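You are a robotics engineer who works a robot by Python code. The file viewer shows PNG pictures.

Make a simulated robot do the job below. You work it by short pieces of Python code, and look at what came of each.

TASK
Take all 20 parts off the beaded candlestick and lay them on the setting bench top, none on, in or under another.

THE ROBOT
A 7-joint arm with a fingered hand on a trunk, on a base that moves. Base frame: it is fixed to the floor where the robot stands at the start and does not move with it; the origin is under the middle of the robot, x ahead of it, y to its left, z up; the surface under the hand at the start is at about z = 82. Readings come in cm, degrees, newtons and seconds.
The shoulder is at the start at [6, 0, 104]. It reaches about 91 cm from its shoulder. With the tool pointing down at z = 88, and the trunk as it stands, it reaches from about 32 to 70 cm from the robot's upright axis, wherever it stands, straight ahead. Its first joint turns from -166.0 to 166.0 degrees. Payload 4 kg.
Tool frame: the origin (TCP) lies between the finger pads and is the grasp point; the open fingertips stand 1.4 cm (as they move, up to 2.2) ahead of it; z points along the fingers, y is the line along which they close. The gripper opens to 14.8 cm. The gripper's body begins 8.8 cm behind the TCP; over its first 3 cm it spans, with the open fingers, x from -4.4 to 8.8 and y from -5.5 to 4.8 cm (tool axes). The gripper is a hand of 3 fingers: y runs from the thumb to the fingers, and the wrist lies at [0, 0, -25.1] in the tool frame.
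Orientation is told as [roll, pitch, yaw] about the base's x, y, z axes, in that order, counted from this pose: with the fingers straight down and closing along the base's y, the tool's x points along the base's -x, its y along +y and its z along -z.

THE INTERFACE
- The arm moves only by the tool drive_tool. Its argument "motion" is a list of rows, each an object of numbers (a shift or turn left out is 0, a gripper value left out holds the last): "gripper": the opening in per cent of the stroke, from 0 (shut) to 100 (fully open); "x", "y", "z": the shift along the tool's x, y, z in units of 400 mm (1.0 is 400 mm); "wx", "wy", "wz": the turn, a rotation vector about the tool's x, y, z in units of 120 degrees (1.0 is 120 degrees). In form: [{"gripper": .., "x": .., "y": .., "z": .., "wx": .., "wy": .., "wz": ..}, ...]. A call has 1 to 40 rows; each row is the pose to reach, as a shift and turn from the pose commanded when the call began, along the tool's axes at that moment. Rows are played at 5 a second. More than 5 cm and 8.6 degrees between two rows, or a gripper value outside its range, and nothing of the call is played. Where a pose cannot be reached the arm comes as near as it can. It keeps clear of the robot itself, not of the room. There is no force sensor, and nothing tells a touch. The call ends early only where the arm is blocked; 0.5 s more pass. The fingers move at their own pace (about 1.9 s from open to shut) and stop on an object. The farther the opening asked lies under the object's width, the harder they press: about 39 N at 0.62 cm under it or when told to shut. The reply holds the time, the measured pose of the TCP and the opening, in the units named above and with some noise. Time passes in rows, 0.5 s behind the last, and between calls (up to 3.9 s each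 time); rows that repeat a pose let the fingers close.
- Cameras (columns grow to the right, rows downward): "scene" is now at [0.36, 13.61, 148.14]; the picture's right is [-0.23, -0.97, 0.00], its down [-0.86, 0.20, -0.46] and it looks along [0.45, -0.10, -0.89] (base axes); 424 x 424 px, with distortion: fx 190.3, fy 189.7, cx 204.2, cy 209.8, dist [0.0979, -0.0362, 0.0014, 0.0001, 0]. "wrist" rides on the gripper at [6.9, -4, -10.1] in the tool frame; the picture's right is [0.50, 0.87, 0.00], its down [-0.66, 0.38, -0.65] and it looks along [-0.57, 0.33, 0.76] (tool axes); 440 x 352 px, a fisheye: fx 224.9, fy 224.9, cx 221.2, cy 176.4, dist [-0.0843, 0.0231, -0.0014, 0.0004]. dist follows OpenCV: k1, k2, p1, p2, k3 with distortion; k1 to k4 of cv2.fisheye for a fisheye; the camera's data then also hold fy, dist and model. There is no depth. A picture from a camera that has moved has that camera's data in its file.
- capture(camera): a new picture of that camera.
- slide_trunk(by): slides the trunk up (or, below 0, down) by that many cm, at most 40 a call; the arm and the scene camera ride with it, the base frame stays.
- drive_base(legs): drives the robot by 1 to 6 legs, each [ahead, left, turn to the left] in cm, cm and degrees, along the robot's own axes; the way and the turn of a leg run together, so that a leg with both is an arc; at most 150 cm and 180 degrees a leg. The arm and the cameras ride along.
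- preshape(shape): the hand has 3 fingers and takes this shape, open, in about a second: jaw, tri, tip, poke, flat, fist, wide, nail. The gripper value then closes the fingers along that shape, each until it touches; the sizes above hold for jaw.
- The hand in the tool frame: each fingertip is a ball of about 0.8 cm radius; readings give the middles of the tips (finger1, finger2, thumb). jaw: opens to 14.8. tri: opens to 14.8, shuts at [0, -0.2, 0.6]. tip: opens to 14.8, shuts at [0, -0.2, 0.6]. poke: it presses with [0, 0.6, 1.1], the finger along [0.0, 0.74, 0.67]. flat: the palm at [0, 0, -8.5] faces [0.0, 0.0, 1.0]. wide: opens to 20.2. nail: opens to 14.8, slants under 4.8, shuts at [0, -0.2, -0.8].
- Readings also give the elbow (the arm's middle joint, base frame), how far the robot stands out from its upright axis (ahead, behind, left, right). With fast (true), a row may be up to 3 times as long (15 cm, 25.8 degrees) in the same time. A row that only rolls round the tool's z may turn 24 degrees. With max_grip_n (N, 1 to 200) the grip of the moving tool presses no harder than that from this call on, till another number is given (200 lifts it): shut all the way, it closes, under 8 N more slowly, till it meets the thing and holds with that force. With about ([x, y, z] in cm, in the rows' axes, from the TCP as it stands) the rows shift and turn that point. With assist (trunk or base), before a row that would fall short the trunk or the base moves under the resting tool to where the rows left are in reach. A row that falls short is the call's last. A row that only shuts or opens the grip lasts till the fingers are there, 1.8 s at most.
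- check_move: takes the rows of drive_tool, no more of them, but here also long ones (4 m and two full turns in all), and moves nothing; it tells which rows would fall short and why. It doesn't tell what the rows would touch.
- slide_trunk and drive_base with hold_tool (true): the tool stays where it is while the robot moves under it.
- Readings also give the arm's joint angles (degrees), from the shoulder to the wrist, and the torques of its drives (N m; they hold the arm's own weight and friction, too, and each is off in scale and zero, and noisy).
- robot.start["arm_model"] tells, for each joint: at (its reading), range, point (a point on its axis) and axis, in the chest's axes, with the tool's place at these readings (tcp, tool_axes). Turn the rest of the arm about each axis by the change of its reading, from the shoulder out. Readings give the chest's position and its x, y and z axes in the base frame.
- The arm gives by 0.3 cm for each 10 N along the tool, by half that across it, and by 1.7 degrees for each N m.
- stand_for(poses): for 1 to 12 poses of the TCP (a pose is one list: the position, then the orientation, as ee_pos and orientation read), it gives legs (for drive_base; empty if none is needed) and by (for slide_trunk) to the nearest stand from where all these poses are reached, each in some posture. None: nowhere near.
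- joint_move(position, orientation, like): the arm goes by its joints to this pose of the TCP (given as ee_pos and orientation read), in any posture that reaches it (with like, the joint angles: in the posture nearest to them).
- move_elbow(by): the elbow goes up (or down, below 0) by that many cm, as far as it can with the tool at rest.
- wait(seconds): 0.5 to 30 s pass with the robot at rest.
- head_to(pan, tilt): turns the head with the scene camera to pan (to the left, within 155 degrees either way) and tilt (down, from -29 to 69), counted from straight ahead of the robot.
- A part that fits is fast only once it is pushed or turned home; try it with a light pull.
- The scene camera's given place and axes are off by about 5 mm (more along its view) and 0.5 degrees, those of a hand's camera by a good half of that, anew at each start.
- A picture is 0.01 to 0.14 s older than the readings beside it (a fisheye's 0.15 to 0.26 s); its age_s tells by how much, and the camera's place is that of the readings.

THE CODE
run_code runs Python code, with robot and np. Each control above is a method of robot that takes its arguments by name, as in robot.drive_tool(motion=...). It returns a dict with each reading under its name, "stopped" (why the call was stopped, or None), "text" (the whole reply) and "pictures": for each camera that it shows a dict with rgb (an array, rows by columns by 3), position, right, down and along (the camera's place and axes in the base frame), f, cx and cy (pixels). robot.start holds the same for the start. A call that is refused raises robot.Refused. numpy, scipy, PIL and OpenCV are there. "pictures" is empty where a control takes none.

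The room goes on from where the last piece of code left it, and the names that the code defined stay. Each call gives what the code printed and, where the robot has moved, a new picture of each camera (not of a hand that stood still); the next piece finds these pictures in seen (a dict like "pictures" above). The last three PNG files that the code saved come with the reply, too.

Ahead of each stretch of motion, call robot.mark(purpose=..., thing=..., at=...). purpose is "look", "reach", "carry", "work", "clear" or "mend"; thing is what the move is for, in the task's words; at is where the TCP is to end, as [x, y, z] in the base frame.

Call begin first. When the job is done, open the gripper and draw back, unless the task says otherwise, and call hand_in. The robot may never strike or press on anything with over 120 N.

Request:
begin()

```text
The code runs in /workdir/runs/start0.
time_s: 0.0
ee_pos: [33.46, -29.83, 114.08]
orientation: [0.0, -0.1, -0.1]
gripper_width: 14.78
shape: jaw
fingertips: [[7.14, 4.09, 0.56], [-7.07, 4.11, 0.61], [-0.03, -8.17, 0.59]]
joint angles: [61.9, 8.0, 16.7, 84.8, -2.3, 87.6, -135.2]
joint torques: [-0.09, -10.2, 0.17, -6.11, 0.05, 0.03, 0.07]
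elbow: [10.89, -6.35, 136.9]
trunk travel left (down, up): [-47.5, 11.5]
robot x, y, heading: [0.07, 0.14, -0.1]
stands out: [41.8, 28.5, 32.4, 38.9]
chest position: [0.13, -0.06, 104.03]
chest axes: [[1.0, 0.0, 0.0], [0.0, 1.0, 0.0], [0.0, 0.0, 1.0]]
head pan, tilt: [-13.1, 62.6]
at 0 s; pictures: scene, wrist
```

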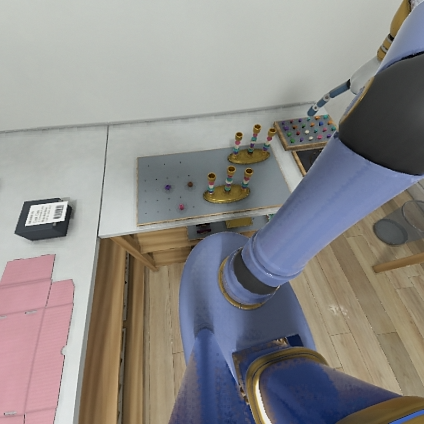

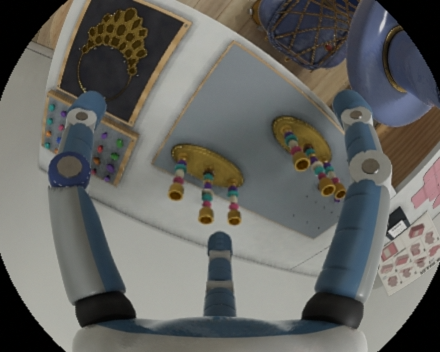

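```python
import numpy as np, cv2
from PIL import Image
print(robot.start.keys())
for k,v in robot.start.items():
    if k not in('pictures','text'): print(k,v)
for c,p in robot.start['pictures'].items():
    print(c,{k:(v if k!='rgb' else v.shape) for k,v in p.items()})
def crop(img,x0,y0,x1,y1,s,name):
    a=cv2.resize(np.ascontiguousarray(img[y0:y1,x0:x1]),None,fx=s,fy=s,interpolation=cv2.INTER_CUBIC)
    Image.fromarray(a).save(name)
P=robot.start['pictures']
crop(P['scene']['rgb'],125,100,345,240,5,'a.png')
crop(P['wrist']['rgb'],130,90,370,250,5,'b.png')
crop(P['wrist']['rgb'],0,0,440,352,2.5,'c.png')
```

```text
dict_keys(['stopped', 'text', 'time_s', 'ee_pos', 'orientation', 'gripper_width', 'shape', 'fingertips', 'joint angles', 'joint torques', 'elbow', 'trunk travel left (down, up)', 'robot x, y, heading', 'stands out', 'chest position', 'chest axes', 'head pan, tilt', 'pictures', 'arm_model'])
stopped None
time_s 0.0
ee_pos [33.46, -29.83, 114.08]
orientation [0.0, -0.1, -0.1]
gripper_width 14.78
shape jaw
fingertips [[7.14, 4.09, 0.56], [-7.07, 4.11, 0.61], [-0.03, -8.17, 0.59]]
joint angles [61.9, 8.0, 16.7, 84.8, -2.3, 87.6, -135.2]
joint torques [-0.09, -10.2, 0.17, -6.11, 0.05, 0.03, 0.07]
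elbow [10.89, -6.35, 136.9]
trunk travel left (down, up) [-47.5, 11.5]
robot x, y, heading [0.07, 0.14, -0.1]
stands out [41.8, 28.5, 32.4, 38.9]
chest position [0.13, -0.06, 104.03]
chest axes [[1.0, 0.0, 0.0], [0.0, 1.0, 0.0], [0.0, 0.0, 1.0]]
head pan, tilt [-13.1, 62.6]
arm_model {'at': [61.92, 7.96, 16.74, 84.77, -2.26, 87.59, -135.2], 'range': [[-164.0, 164.0], [-84.0, 118.0], [-147.0, 147.0], [2.0, 147.0], [-164.0, 164.0], [-115.0, 115.0], [-172.0, 172.0]], 'point': [[6.0, 0.0, -16.17], [6.0, 0.0, 0.02], [6.66, -1.23, 10.02], [10.75, -6.67, 32.87], [18.04, -14.22, 36.09], [33.51, -29.82, 35.17], [33.51, -29.82, 28.17]], 'axis': [[0.0, 0.0, -1.0], [0.8823, 0.4708, 0.0], [0.0652, -0.1221, 0.9904], [0.7105, 0.7025, 0.0399], [0.7037, -0.7093, -0.0416], [0.7099, 0.7043, 0.0006], [0.0007, 0.0001, -1.0]], 'slides': [False, False, False, False, False, False, False], 'tcp': [33.53, -29.82, 10.1], 'tool_axes': [[-1.0, 0.0006, -0.0007], [0.0006, 1.0, 0.0001], [0.0007, 0.0001, -1.0]]}
scene {'position': array([  0.36,  13.61, 148.14]), 'right': array([-0.227 , -0.9739,  0.    ]), 'down': array([-0.8646,  0.2015, -0.4603]), 'along': array([ 0.4483, -0.1045, -0.8877]), 'f': 190.3, 'cx': 204.2, 'cy': 209.8, 'fy': 189.7, 'dist': array([ 0.0979, -0.0362,  0.0014,  0.0001,  0.    ]), 'model': 'radial', 'age_s': 0.038, 'rgb': (424, 424, 3)}
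wrist {'position': array([ 26.64, -33.68, 124.13]), 'right': array([-0.4986,  0.8668, -0.0011]), 'down': array([0.655 , 0.3775, 0.6546]), 'along': array([ 0.5678,  0.3257, -0.756 ]), 'f': 224.9, 'cx': 221.2, 'cy': 176.4, 'fy': 224.9, 'dist': array([-0.0843,  0.0231, -0.0014,  0.0004]), 'model': 'fisheye', 'age_s': 0.19, 'rgb': (352, 440, 3)}
at 0 s; pictures: a.png, b.png, c.png
```

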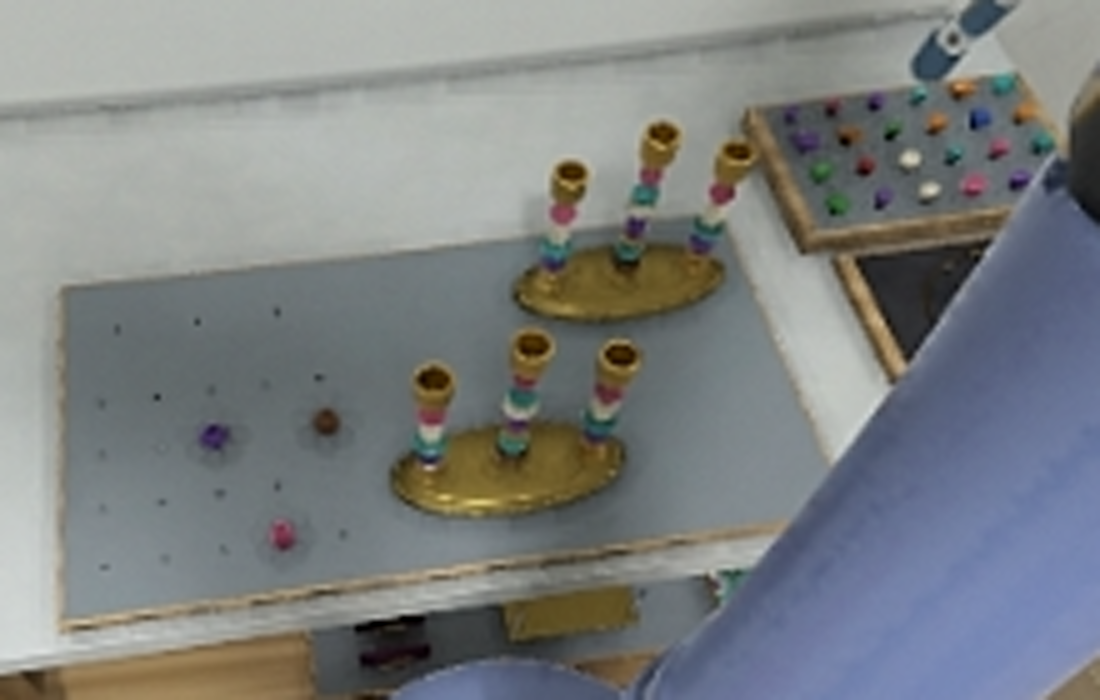

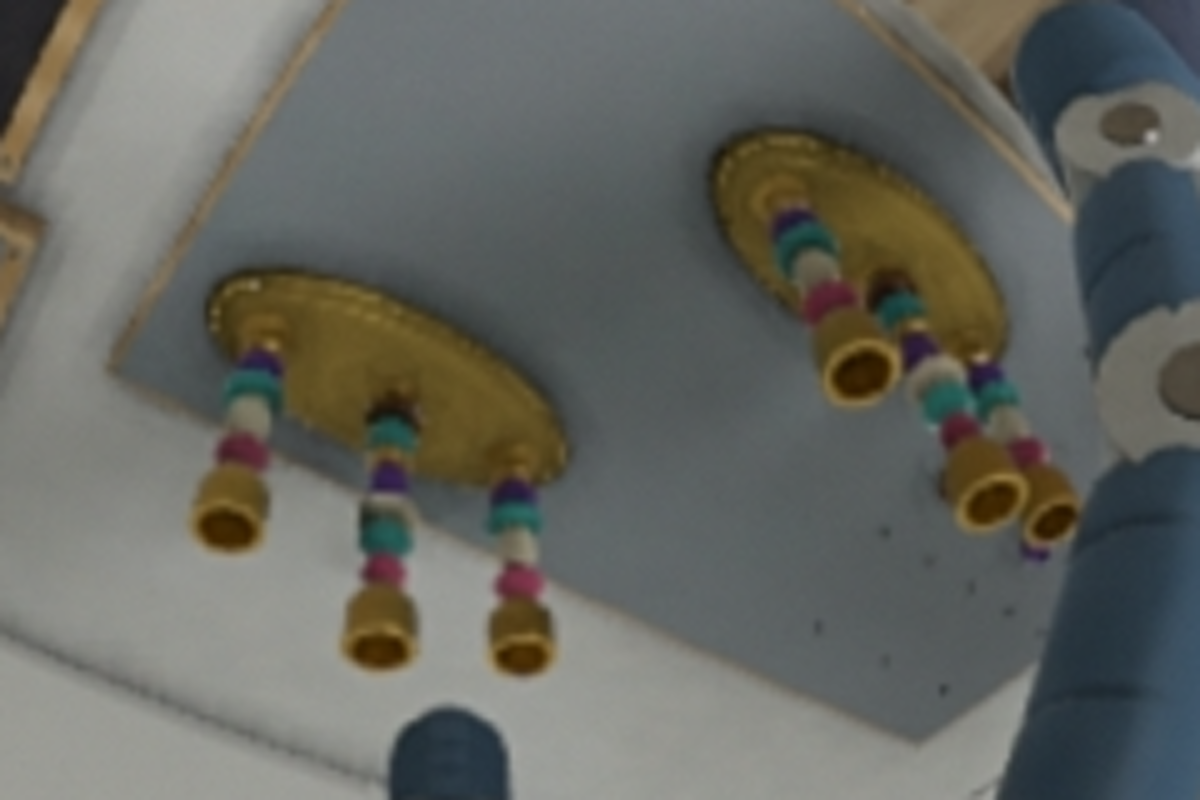

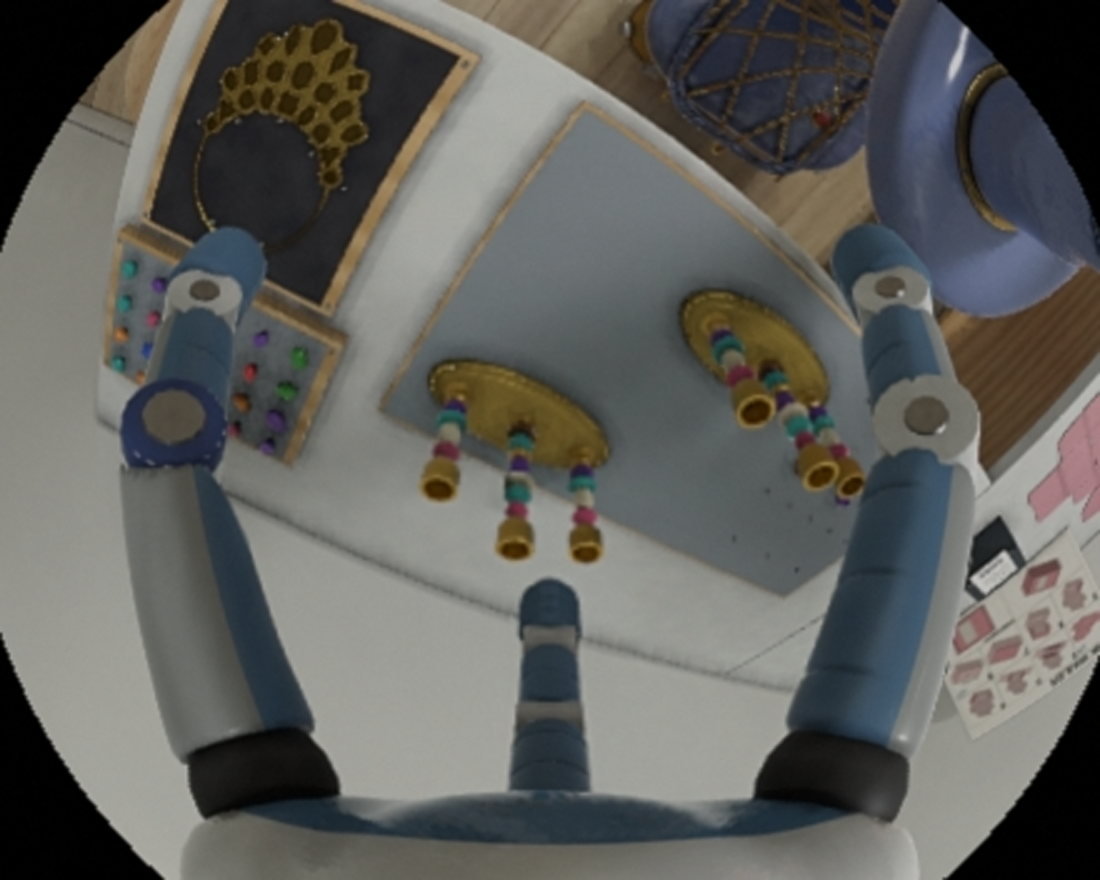

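```python
def ray(p,u,v):
    K=np.array([[p['f'],0,p['cx']],[0,p.get('fy',p['f']),p['cy']],[0,0,1.]])
    pt=np.array([[[u,v]]],float)
    if p['model']=='fisheye': x=cv2.fisheye.undistortPoints(pt,K,np.array(p['dist'],float))[0,0]
    else: x=cv2.undistortPointsIter(pt,K,np.array(p['dist'],float),None,None,(3,100,1e-9))[0,0]
    d=x[0]*p['right']+x[1]*p['down']+p['along']
    return np.array(p['position'],float),d/np.linalg.norm(d)
def proj(p,X):
    X=np.atleast_2d(np.array(X,float))-p['position']
    c=np.stack([X@p['right'],X@p['down'],X@p['along']],1)
    K=np.array([[p['f'],0,p['cx']],[0,p.get('fy',p['f']),p['cy']],[0,0,1.]])
    if p['model']=='fisheye':
        r=np.hypot(c[:,0],c[:,1]); th=np.arctan2(r,c[:,2]); k=p['dist']
        td=th*(1+k[0]*th**2+k[1]*th**4+k[2]*th**6+k[3]*th**8)
        s=td/np.maximum(r,1e-9)
        return np.stack([K[0,0]*c[:,0]*s+K[0,2],K[1,1]*c[:,1]*s+K[1,2]],1)
    return cv2.projectPoints(c.reshape(-1,1,3),np.zeros(3),np.zeros(3),K,np.array(p['dist'],float))[0].reshape(-1,2)
def tri(obs):
    A=np.zeros((3,3));b=np.zeros(3);R=[]
    for p,u,v in obs:
        o,d=ray(p,u,v);M=np.eye(3)-np.outer(d,d);A+=M;b+=M@o;R.append((o,M))
    X=np.linalg.solve(A,b)
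    return X.round(2),[round(float(np.linalg.norm(M@(X-o))),2) for o,M in R]
def onz(p,u,v,z):
    o,d=ray(p,u,v);return (o+d*(z-o[2])/d[2]).round(2)
S0=P['scene'];W0=P['wrist']
def sa(x,y): return (S0,125+(x+.5)/5-.5,100+(y+.5)/5-.5)
def wb(x,y): return (W0,130+(x+.5)/5-.5,90+(y+.5)/5-.5)
def wc(x,y): return (W0,(x+.5)/2.5-.5,(y+.5)/2.5-.5)
for n,a,b in [('nearL',(433,379),(1052,518)),('nearM',(532,346),(991,499)),('nearR',(619,355),(861,371)),
              ('farL',(569,174),(522,655)),('farM',(662,133),(380,649)),('farR',(736,153),(229,526)),
              ('boardFL',(62,287),(918,745)),('boardFR',(722,215),(110,368)),('footR',(590,452),(780,195)),('ffootR',(698,266),(265,330)),('purple',(213,436),(1035,550))]:
    print(n,tri([sa(*a),wb(*b)]))
print('board near R',onz(*wc(585,100),82.5))
for n,a in [('board near L',(62,630)),('board far L',(62,287)),('board far R',(722,215)),('wall',(0,118)),('wall',(900,20)),('front edge',(0,668)),('front edge',(750,565))]:
    print(n,onz(*sa(*a),82))
for u,v in [(100,236),(108,125),(104,180)]: print('seam',onz(S0,u,v,82))
```

```text
nearL (array([39.63,  2.06, 95.51]), [0.2, 0.2])
nearM (array([39.04, -4.47, 97.99]), [0.3, 0.3])
nearR (array([ 38.69, -10.99,  95.44]), [0.2, 0.2])
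farL (array([ 56.81, -13.13,  95.32]), [0.48, 0.48])
farM (array([ 56.32, -19.8 ,  98.  ]), [0.45, 0.45])
farR (array([ 55.96, -26.45,  95.15]), [0.48, 0.48])
boardFL (array([66.99, 29.11, 82.3 ]), [0.41, 0.41])
boardFR (array([ 62.96, -32.51,  81.3 ]), [0.57, 0.57])
footR (array([ 38.58, -11.11,  83.41]), [0.23, 0.23])
ffootR (array([ 55.77, -26.82,  83.19]), [0.48, 0.48])
purple (array([47.39, 18.34, 83.33]), [0.46, 0.46])
board near R [ 28.67 -29.97  82.5 ]
board near L [32.98 31.61 82.  ]
board far L [66.71 29.11 82.  ]
board far R [ 61.54 -31.81  82.  ]
wall [89.83 33.14 82.  ]
wall [ 82.92 -59.4   82.  ]
front edge [31.   36.08 82.  ]
front edge [ 26.46 -20.22  82.  ]
seam [31.95 44.4  82.  ]
seam [90.06 40.94 82.  ]
seam [56.86 43.16 82.  ]
at 0 s; pictures: none, as the robot has not moved
```

```python
from scipy.spatial.transform import Rotation as Rot, Slerp
R0=np.diag([-1.,1,-1])
def o2R(o): return Rot.from_euler('xyz',o,degrees=True).as_matrix()@R0
def R2o(R): return Rot.from_matrix(R@R0.T).as_euler('xyz',degrees=True)
def Rz(a): return Rot.from_euler('z',a,degrees=True).as_matrix()
def Ry(a): return Rot.from_euler('y',a,degrees=True).as_matrix()
def Rx(a): return Rot.from_euler('x',a,degrees=True).as_matrix()
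CMD={'p':np.array([33.5,-29.82,114.1]),'R':o2R([0,0,0]),'g':100.}
def rows_of(poses,base=None):
    b=base or CMD; out=[]
    for p,R,g in poses:
        d=b['R'].T@(np.array(p)-b['p'])/40.
        w=Rot.from_matrix(b['R'].T@R).as_rotvec(degrees=True)/120.
        out.append(dict(gripper=float(g),x=float(d[0]),y=float(d[1]),z=float(d[2]),wx=float(w[0]),wy=float(w[1]),wz=float(w[2])))
    return out
def gp(w): return 100*w/14.8
def show(r,keys=('time_s','ee_pos','orientation','gripper_width','fingertips','joint angles','joint torques','chest position','stopped')):
    print(' | '.join(f"{k}: {r.get(k)}" for k in keys))
tests=[([39,-4.5,106],o2R([0,0,-94]),30),([39,-4.5,88],o2R([0,0,-94]),30),([39,-4.5,106],o2R([0,0,-94]),30),([37,36,95],o2R([0,0,-94]),30),([37,36,83],o2R([0,0,-94]),30),([55,40,83],o2R([0,0,-94]),30),([60,34,83],o2R([0,0,-94]),30)]
r=robot.check_move(motion=rows_of(tests)); print(r['text'])
ims=[robot.capture(camera='scene') for i in range(6)]
print(ims[0].keys())
avg=np.mean([i['pictures']['scene']['rgb'].astype(float) for i in ims],0).astype(np.uint8)
crop(avg,0,0,424,424,2.5,'a.png')
crop(avg,195,155,265,210,14,'b.png')
ims=[robot.capture(camera='wrist') for i in range(6)]
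avgw=np.mean([i['pictures']['wrist']['rgb'].astype(float) for i in ims],0).astype(np.uint8)
crop(avgw,160,135,260,230,10,'c.png')
print(ims[-1]['text'])
```

```text
every row is in reach
fingertips at the last pose, as now bent (base frame): [[64.7, 40.8, 82.4], [63.7, 26.6, 82.4], [51.9, 34.6, 82.4]]
dict_keys(['stopped', 'text', 'taken', 'pictures'])
taken
at 0 s; pictures: scene, wrist, a.png, b.png, c.png
```

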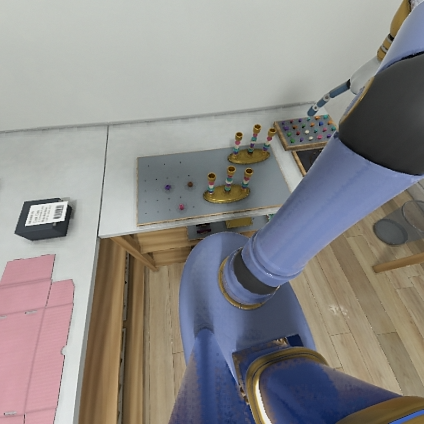

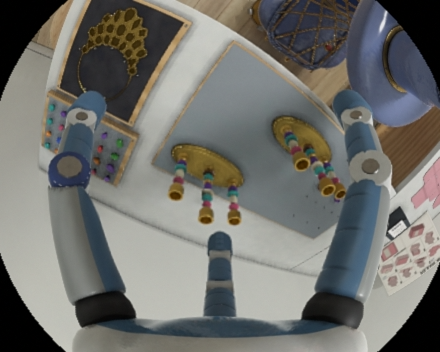

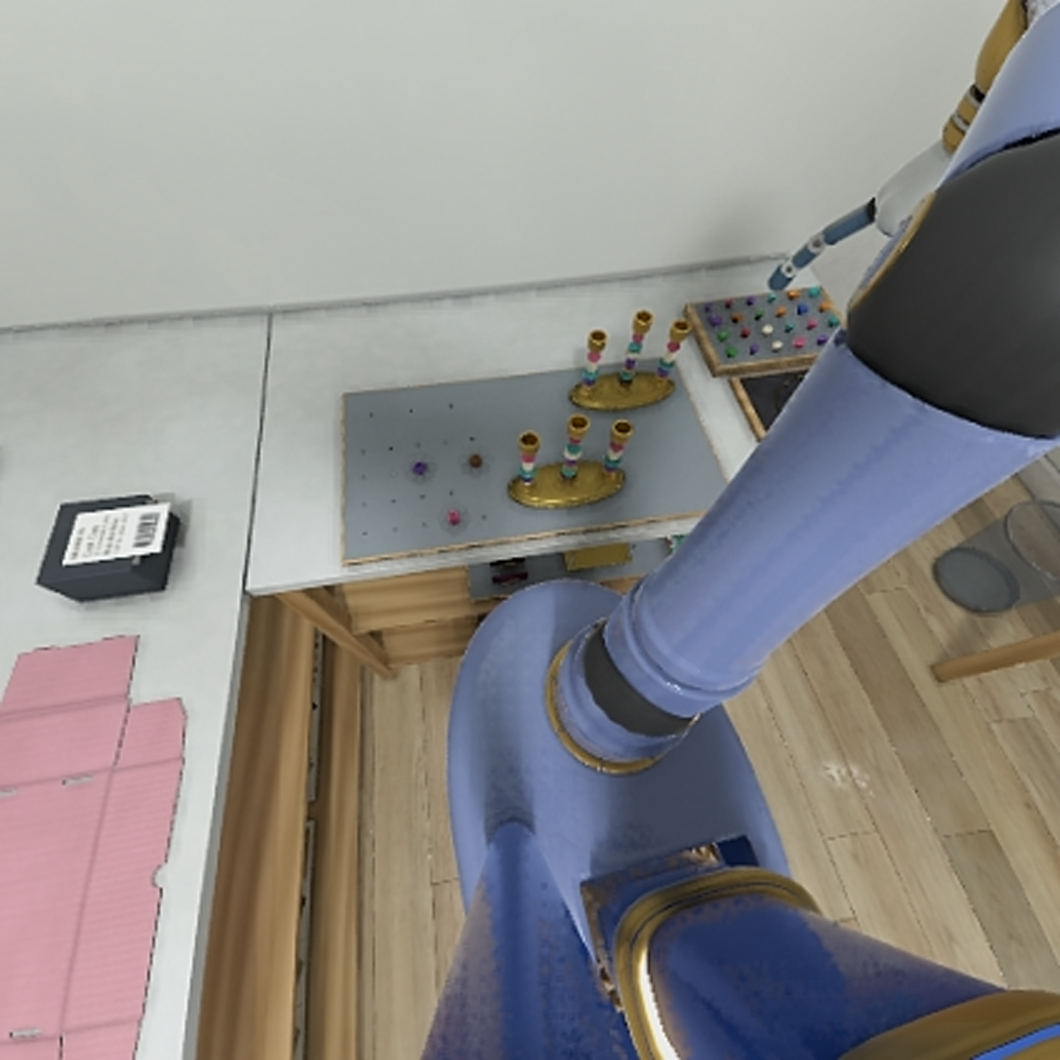

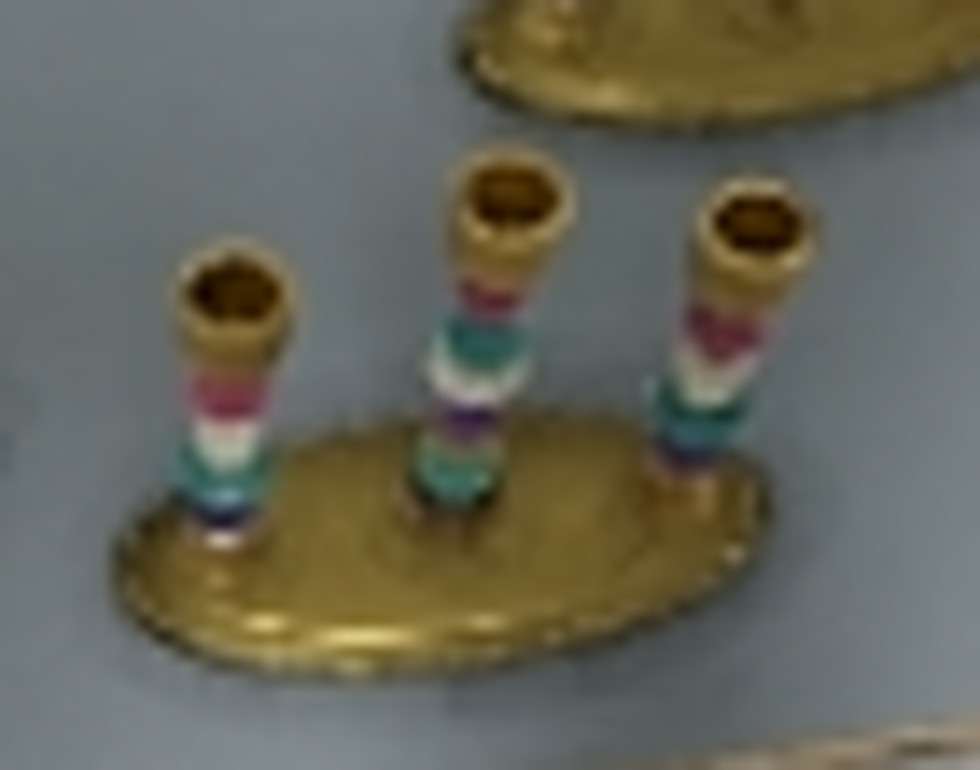

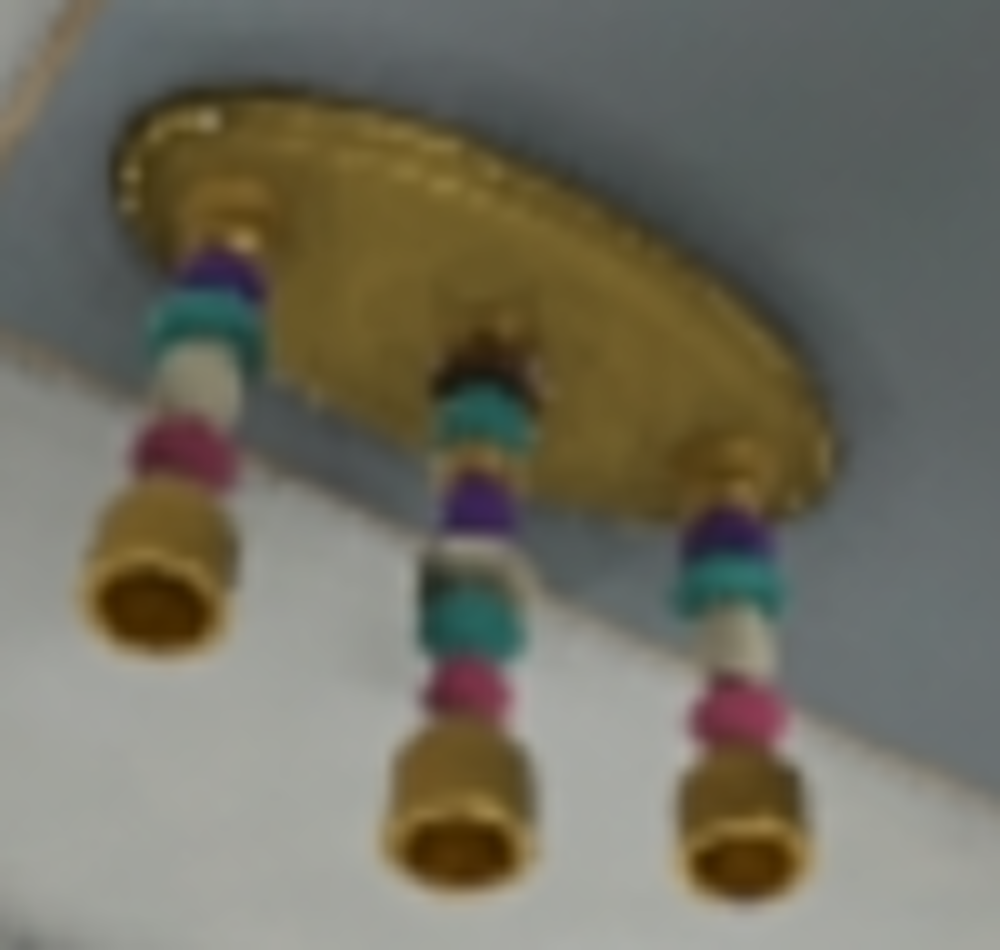

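```python
LOG=[]
def ang(Ra,Rb): return np.degrees(Rot.from_matrix(Ra.T@Rb).magnitude())
def lin(a,b,n,ease=(False,False)):
    (pa,Ra,ga),(pb,Rb,gb)=a,b
    sl=Slerp([0,1],Rot.from_matrix([Ra,Rb])); out=[]
    for i in range(1,n+1):
        t=i/n
        if ease==(True,True): t=.5*t+.5*(3*t*t-2*t**3)
        elif ease==(True,False): t=.5*t+.5*t*t
        elif ease==(False,True): t=.5*t+.5*(1-(1-t)**2)
        out.append((np.array(pa)+(np.array(pb)-np.array(pa))*t,sl(t).as_matrix(),ga+(gb-ga)*t))
    return out
def cur(): return (CMD['p'].copy(),CMD['R'].copy(),CMD['g'])
def play(poses,**kw):
    global last
    r=robot.drive_tool(motion=rows_of(poses),**kw)
    CMD['p'],CMD['R'],CMD['g']=np.array(poses[-1][0],float),poses[-1][1],poses[-1][2]
    last=r; LOG.append({k:v for k,v in r.items() if k!='pictures'})
    e=np.array(r['ee_pos'])-CMD['p']
    print('t',r['time_s'],'pos',r['ee_pos'],'err',e.round(2),'ori',r['orientation'],'aerr',round(ang(o2R(r['orientation']),CMD['R']),2),'w',r['gripper_width'],'stopped',r['stopped'])
    return r
VIEWS={}
def snap(name,cam='wrist',n=5):
    ps=[robot.capture(camera=cam)['pictures'][cam] for i in range(n)]
    p=dict(ps[-1]); p['rgb']=np.mean([q['rgb'].astype(float) for q in ps],0).round().astype(np.uint8)
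    for k in('position','right','down','along'): p[k]=np.mean([q[k] for q in ps],0)
    p['cmd']=cur(); p['read']=LOG[-1] if LOG else None
    VIEWS[name]=p; return p
VIEWS['w0']=dict(W0,rgb=avgw,cmd=cur(),read=robot.start); VIEWS['s0']=dict(S0,rgb=avg)
robot.mark(purpose='reach',thing='middle candle cup of the beaded candlestick',at=[39,-4.5,96])
r=play(lin(cur(),([36,-16,106],o2R([0,0,-40]),70),6,(True,True)))
show(r)
p=snap('w1'); print(p['position'])
crop(p['rgb'],0,0,440,352,2.5,'a.png')
```

```text
t 1.7 pos [35.83, -15.69, 106.24] err [-0.17  0.31  0.24] ori [0.0, -0.1, -40.0] aerr 0.1 w 10.35 stopped None
time_s: 1.7 | ee_pos: [35.83, -15.69, 106.24] | orientation: [0.0, -0.1, -40.0] | gripper_width: 10.35 | fingertips: [[4.94, 2.86, 0.56], [-4.83, 2.87, 0.62], [0.04, -6.14, 0.64]] | joint angles: [51.4, -3.3, 22.6, 111.1, 1.3, 71.9, -79.2] | joint torques: [-0.09, -6.83, -0.62, -6.61, 0.09, 0.04, 0.05] | chest position: [0.13, -0.06, 104.03] | stopped: None
[ 28.09 -14.28 116.23]
at 2 s; pictures: scene, wrist, a.png
```

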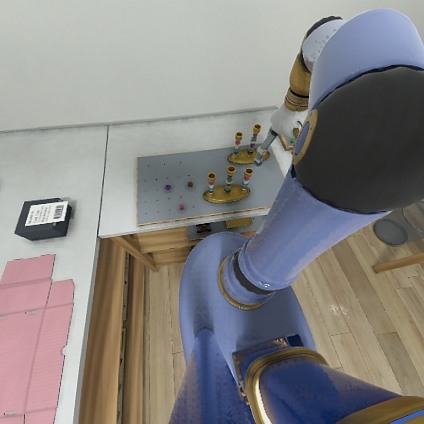

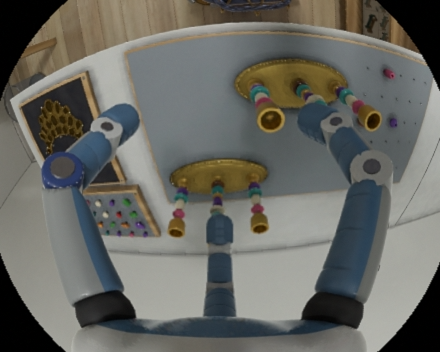

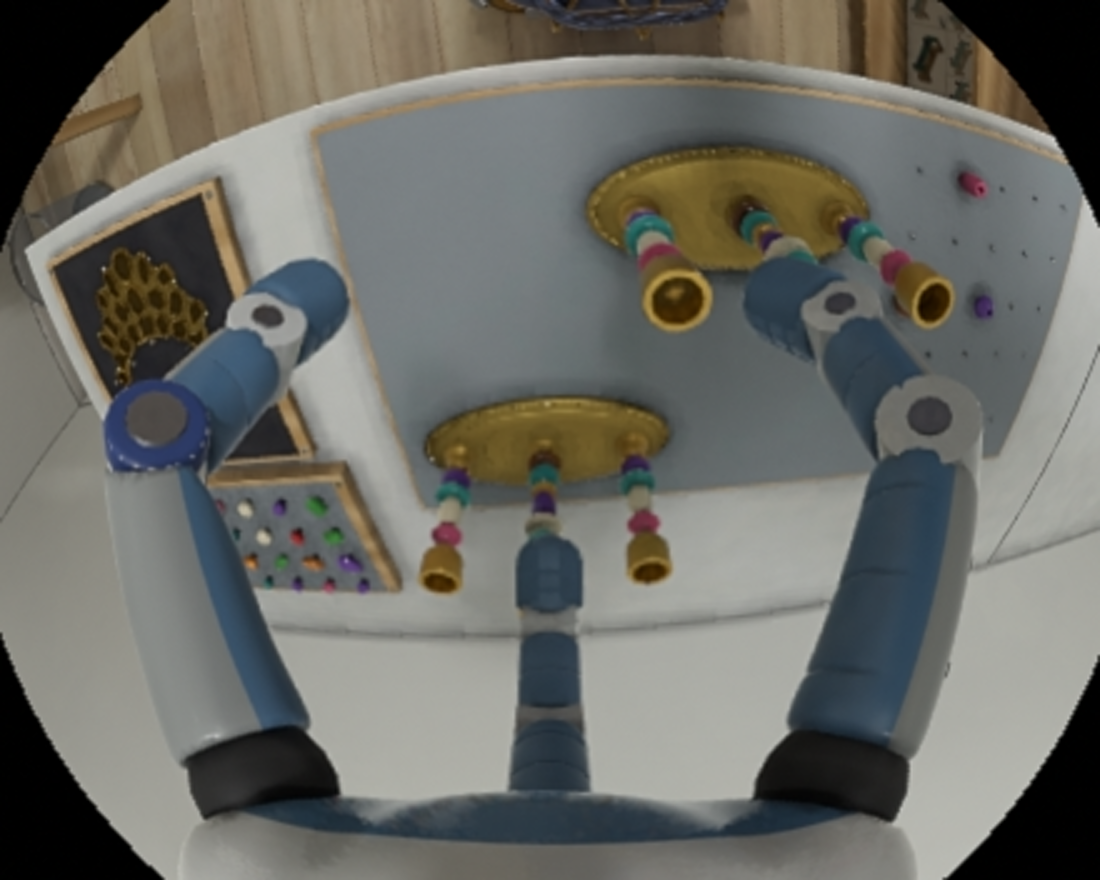

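```python
YAW=-94
RV=o2R([0,0,YAW])
r=play(lin(cur(),([39,-4.7,101.5],RV,gp(5.5)),8,(True,True)))
show(r)
p=snap('w2'); print(p['position'])
crop(p['rgb'],0,0,440,352,2.5,'a.png')
s=snap('s2','scene')
crop(s['rgb'],125,60,345,240,5,'b.png')
```

```text
t 3.9 pos [39.19, -4.5, 101.47] err [ 0.19  0.2  -0.03] ori [0.2, 0.1, -94.0] aerr 0.22 w 5.04 stopped None
time_s: 3.9 | ee_pos: [39.19, -4.5, 101.47] | orientation: [0.2, 0.1, -94.0] | gripper_width: 5.04 | fingertips: [[2.44, 1.46, 0.37], [-2.46, 1.48, 0.33], [-0.02, -3.2, 0.53]] | joint angles: [42.4, -1.8, 33.9, 118.1, 1.3, 63.3, -5.0] | joint torques: [-0.5, -5.66, -0.15, -5.75, 0.05, -0.01, 0.01] | chest position: [0.13, -0.05, 104.03] | stopped: None
[ 35.61   2.71 111.65]
at 4 s; pictures: scene, wrist, a.png, b.png
```

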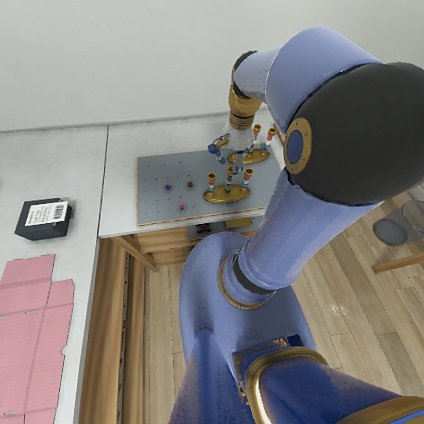

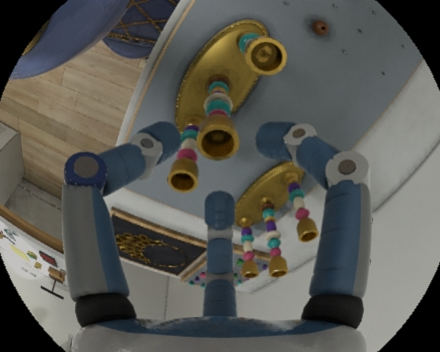

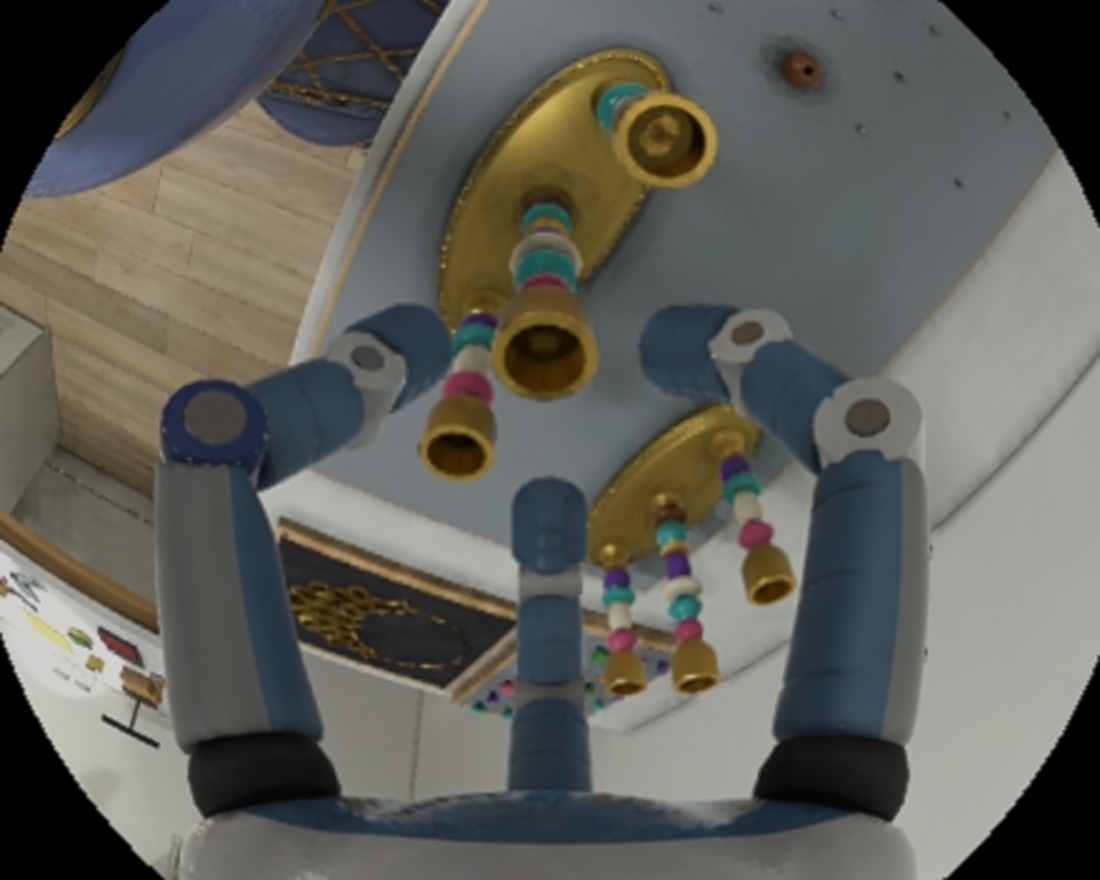

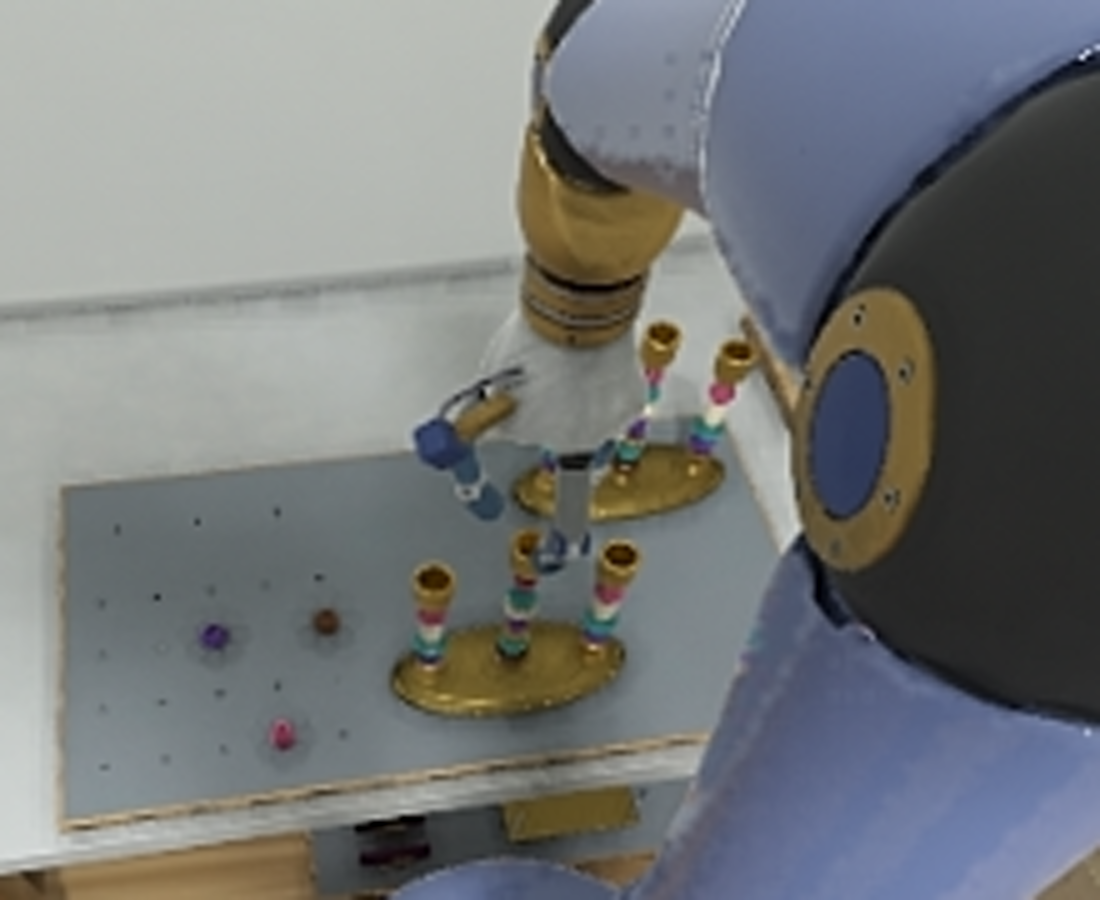

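```python
def zoom(p,x0,y0,x1,y1,s,name,pts=None,grid=10,gamma=1.0):
    img=p['rgb'] if isinstance(p,dict) else p
    a=cv2.resize(np.ascontiguousarray(img[y0:y1,x0:x1]),None,fx=s,fy=s,interpolation=cv2.INTER_CUBIC)
    if gamma!=1: a=(255*(a/255.)**gamma).astype(np.uint8)
    a=np.ascontiguousarray(a)
    if grid:
        for x in range((x0//grid+1)*grid,x1,grid):
            X=int((x-x0+.5)*s); cv2.line(a,(X,0),(X,8),(255,255,0),1); cv2.putText(a,str(x),(X-12,20),0,.4,(255,255,0),1)
        for y in range((y0//grid+1)*grid,y1,grid):
            Y=int((y-y0+.5)*s); cv2.line(a,(0,Y),(8,Y),(255,255,0),1); cv2.putText(a,str(y),(10,Y+4),0,.4,(255,255,0),1)
    if pts is not None:
        for q in pts:
            c=(255,0,0) if len(q)<3 else q[2]
            cv2.circle(a,(int(round((q[0]-x0+.5)*s-.5)),int(round((q[1]-y0+.5)*s-.5))),1,c,-1)
    if name: Image.fromarray(a).save(name)
    return a
zoom(VIEWS['w2'],150,10,300,200,6,'a.png',gamma=.8)
zoom(VIEWS['w1'],230,50,420,150,6,'b.png',gamma=.8)
zoom(VIEWS['w2'],225,150,330,290,8,'c.png',gamma=.8)
```

```text
at 4 s; pictures: a.png, b.png, c.png
```

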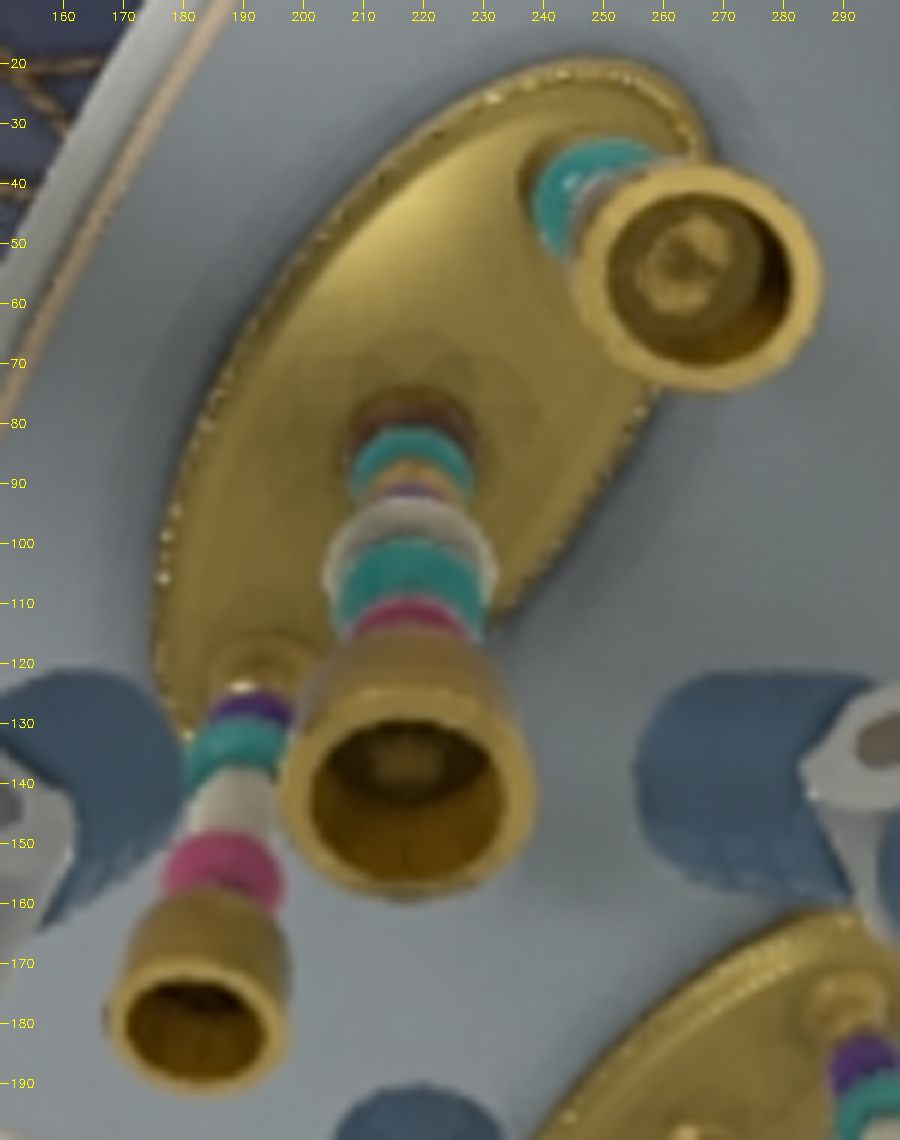

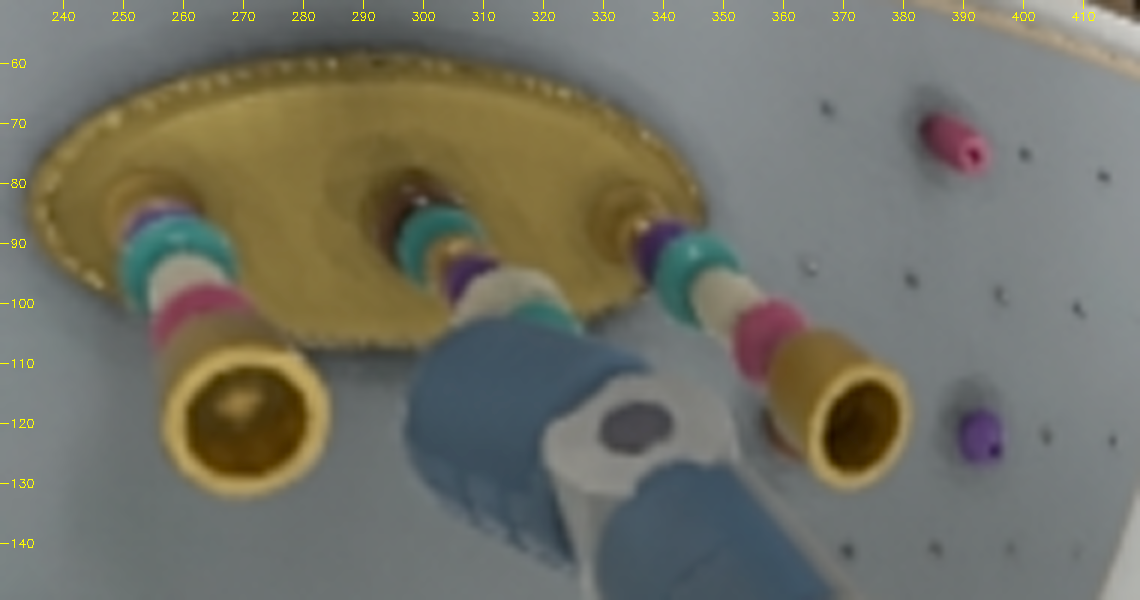

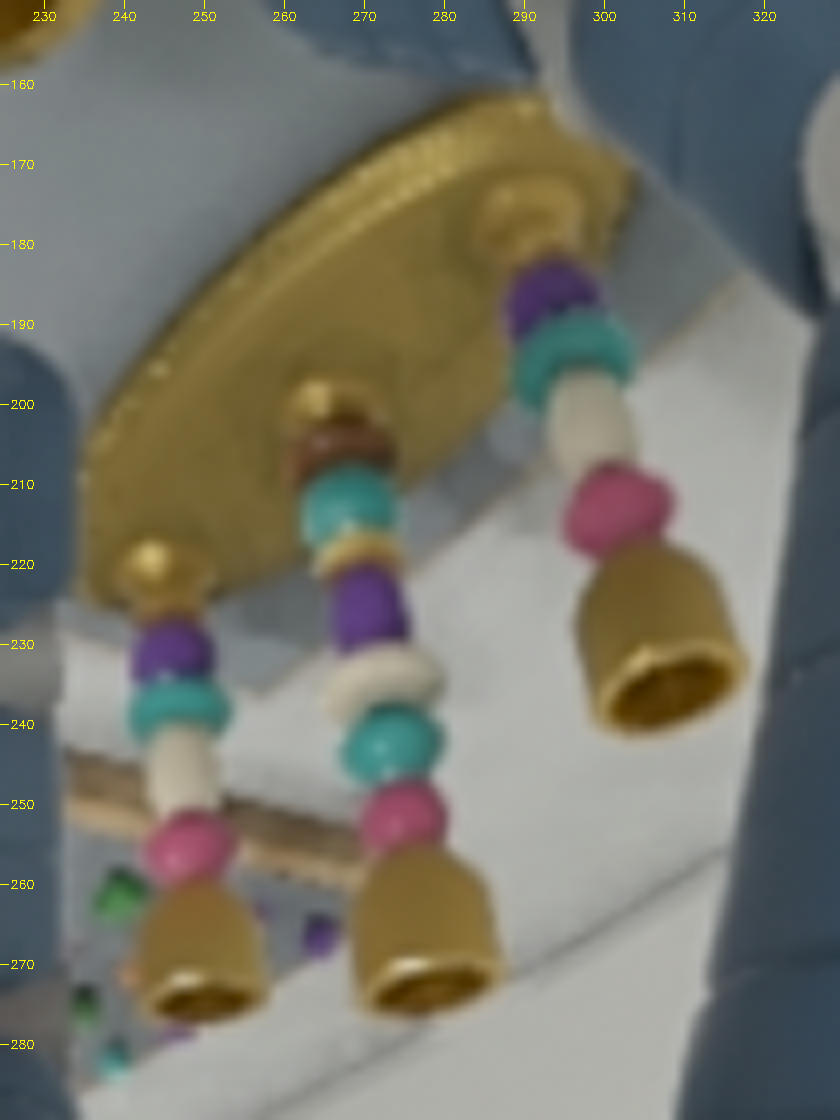

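```python
zoom(VIEWS['w1'],160,150,290,245,8,'a.png',gamma=.8)
zoom(VIEWS['w0'],265,105,360,245,8,'b.png',gamma=.8)
zoom(VIEWS['w2'],270,0,440,130,6,'c.png',gamma=.8)
```

```text
at 4 s; pictures: a.png, b.png, c.png
```

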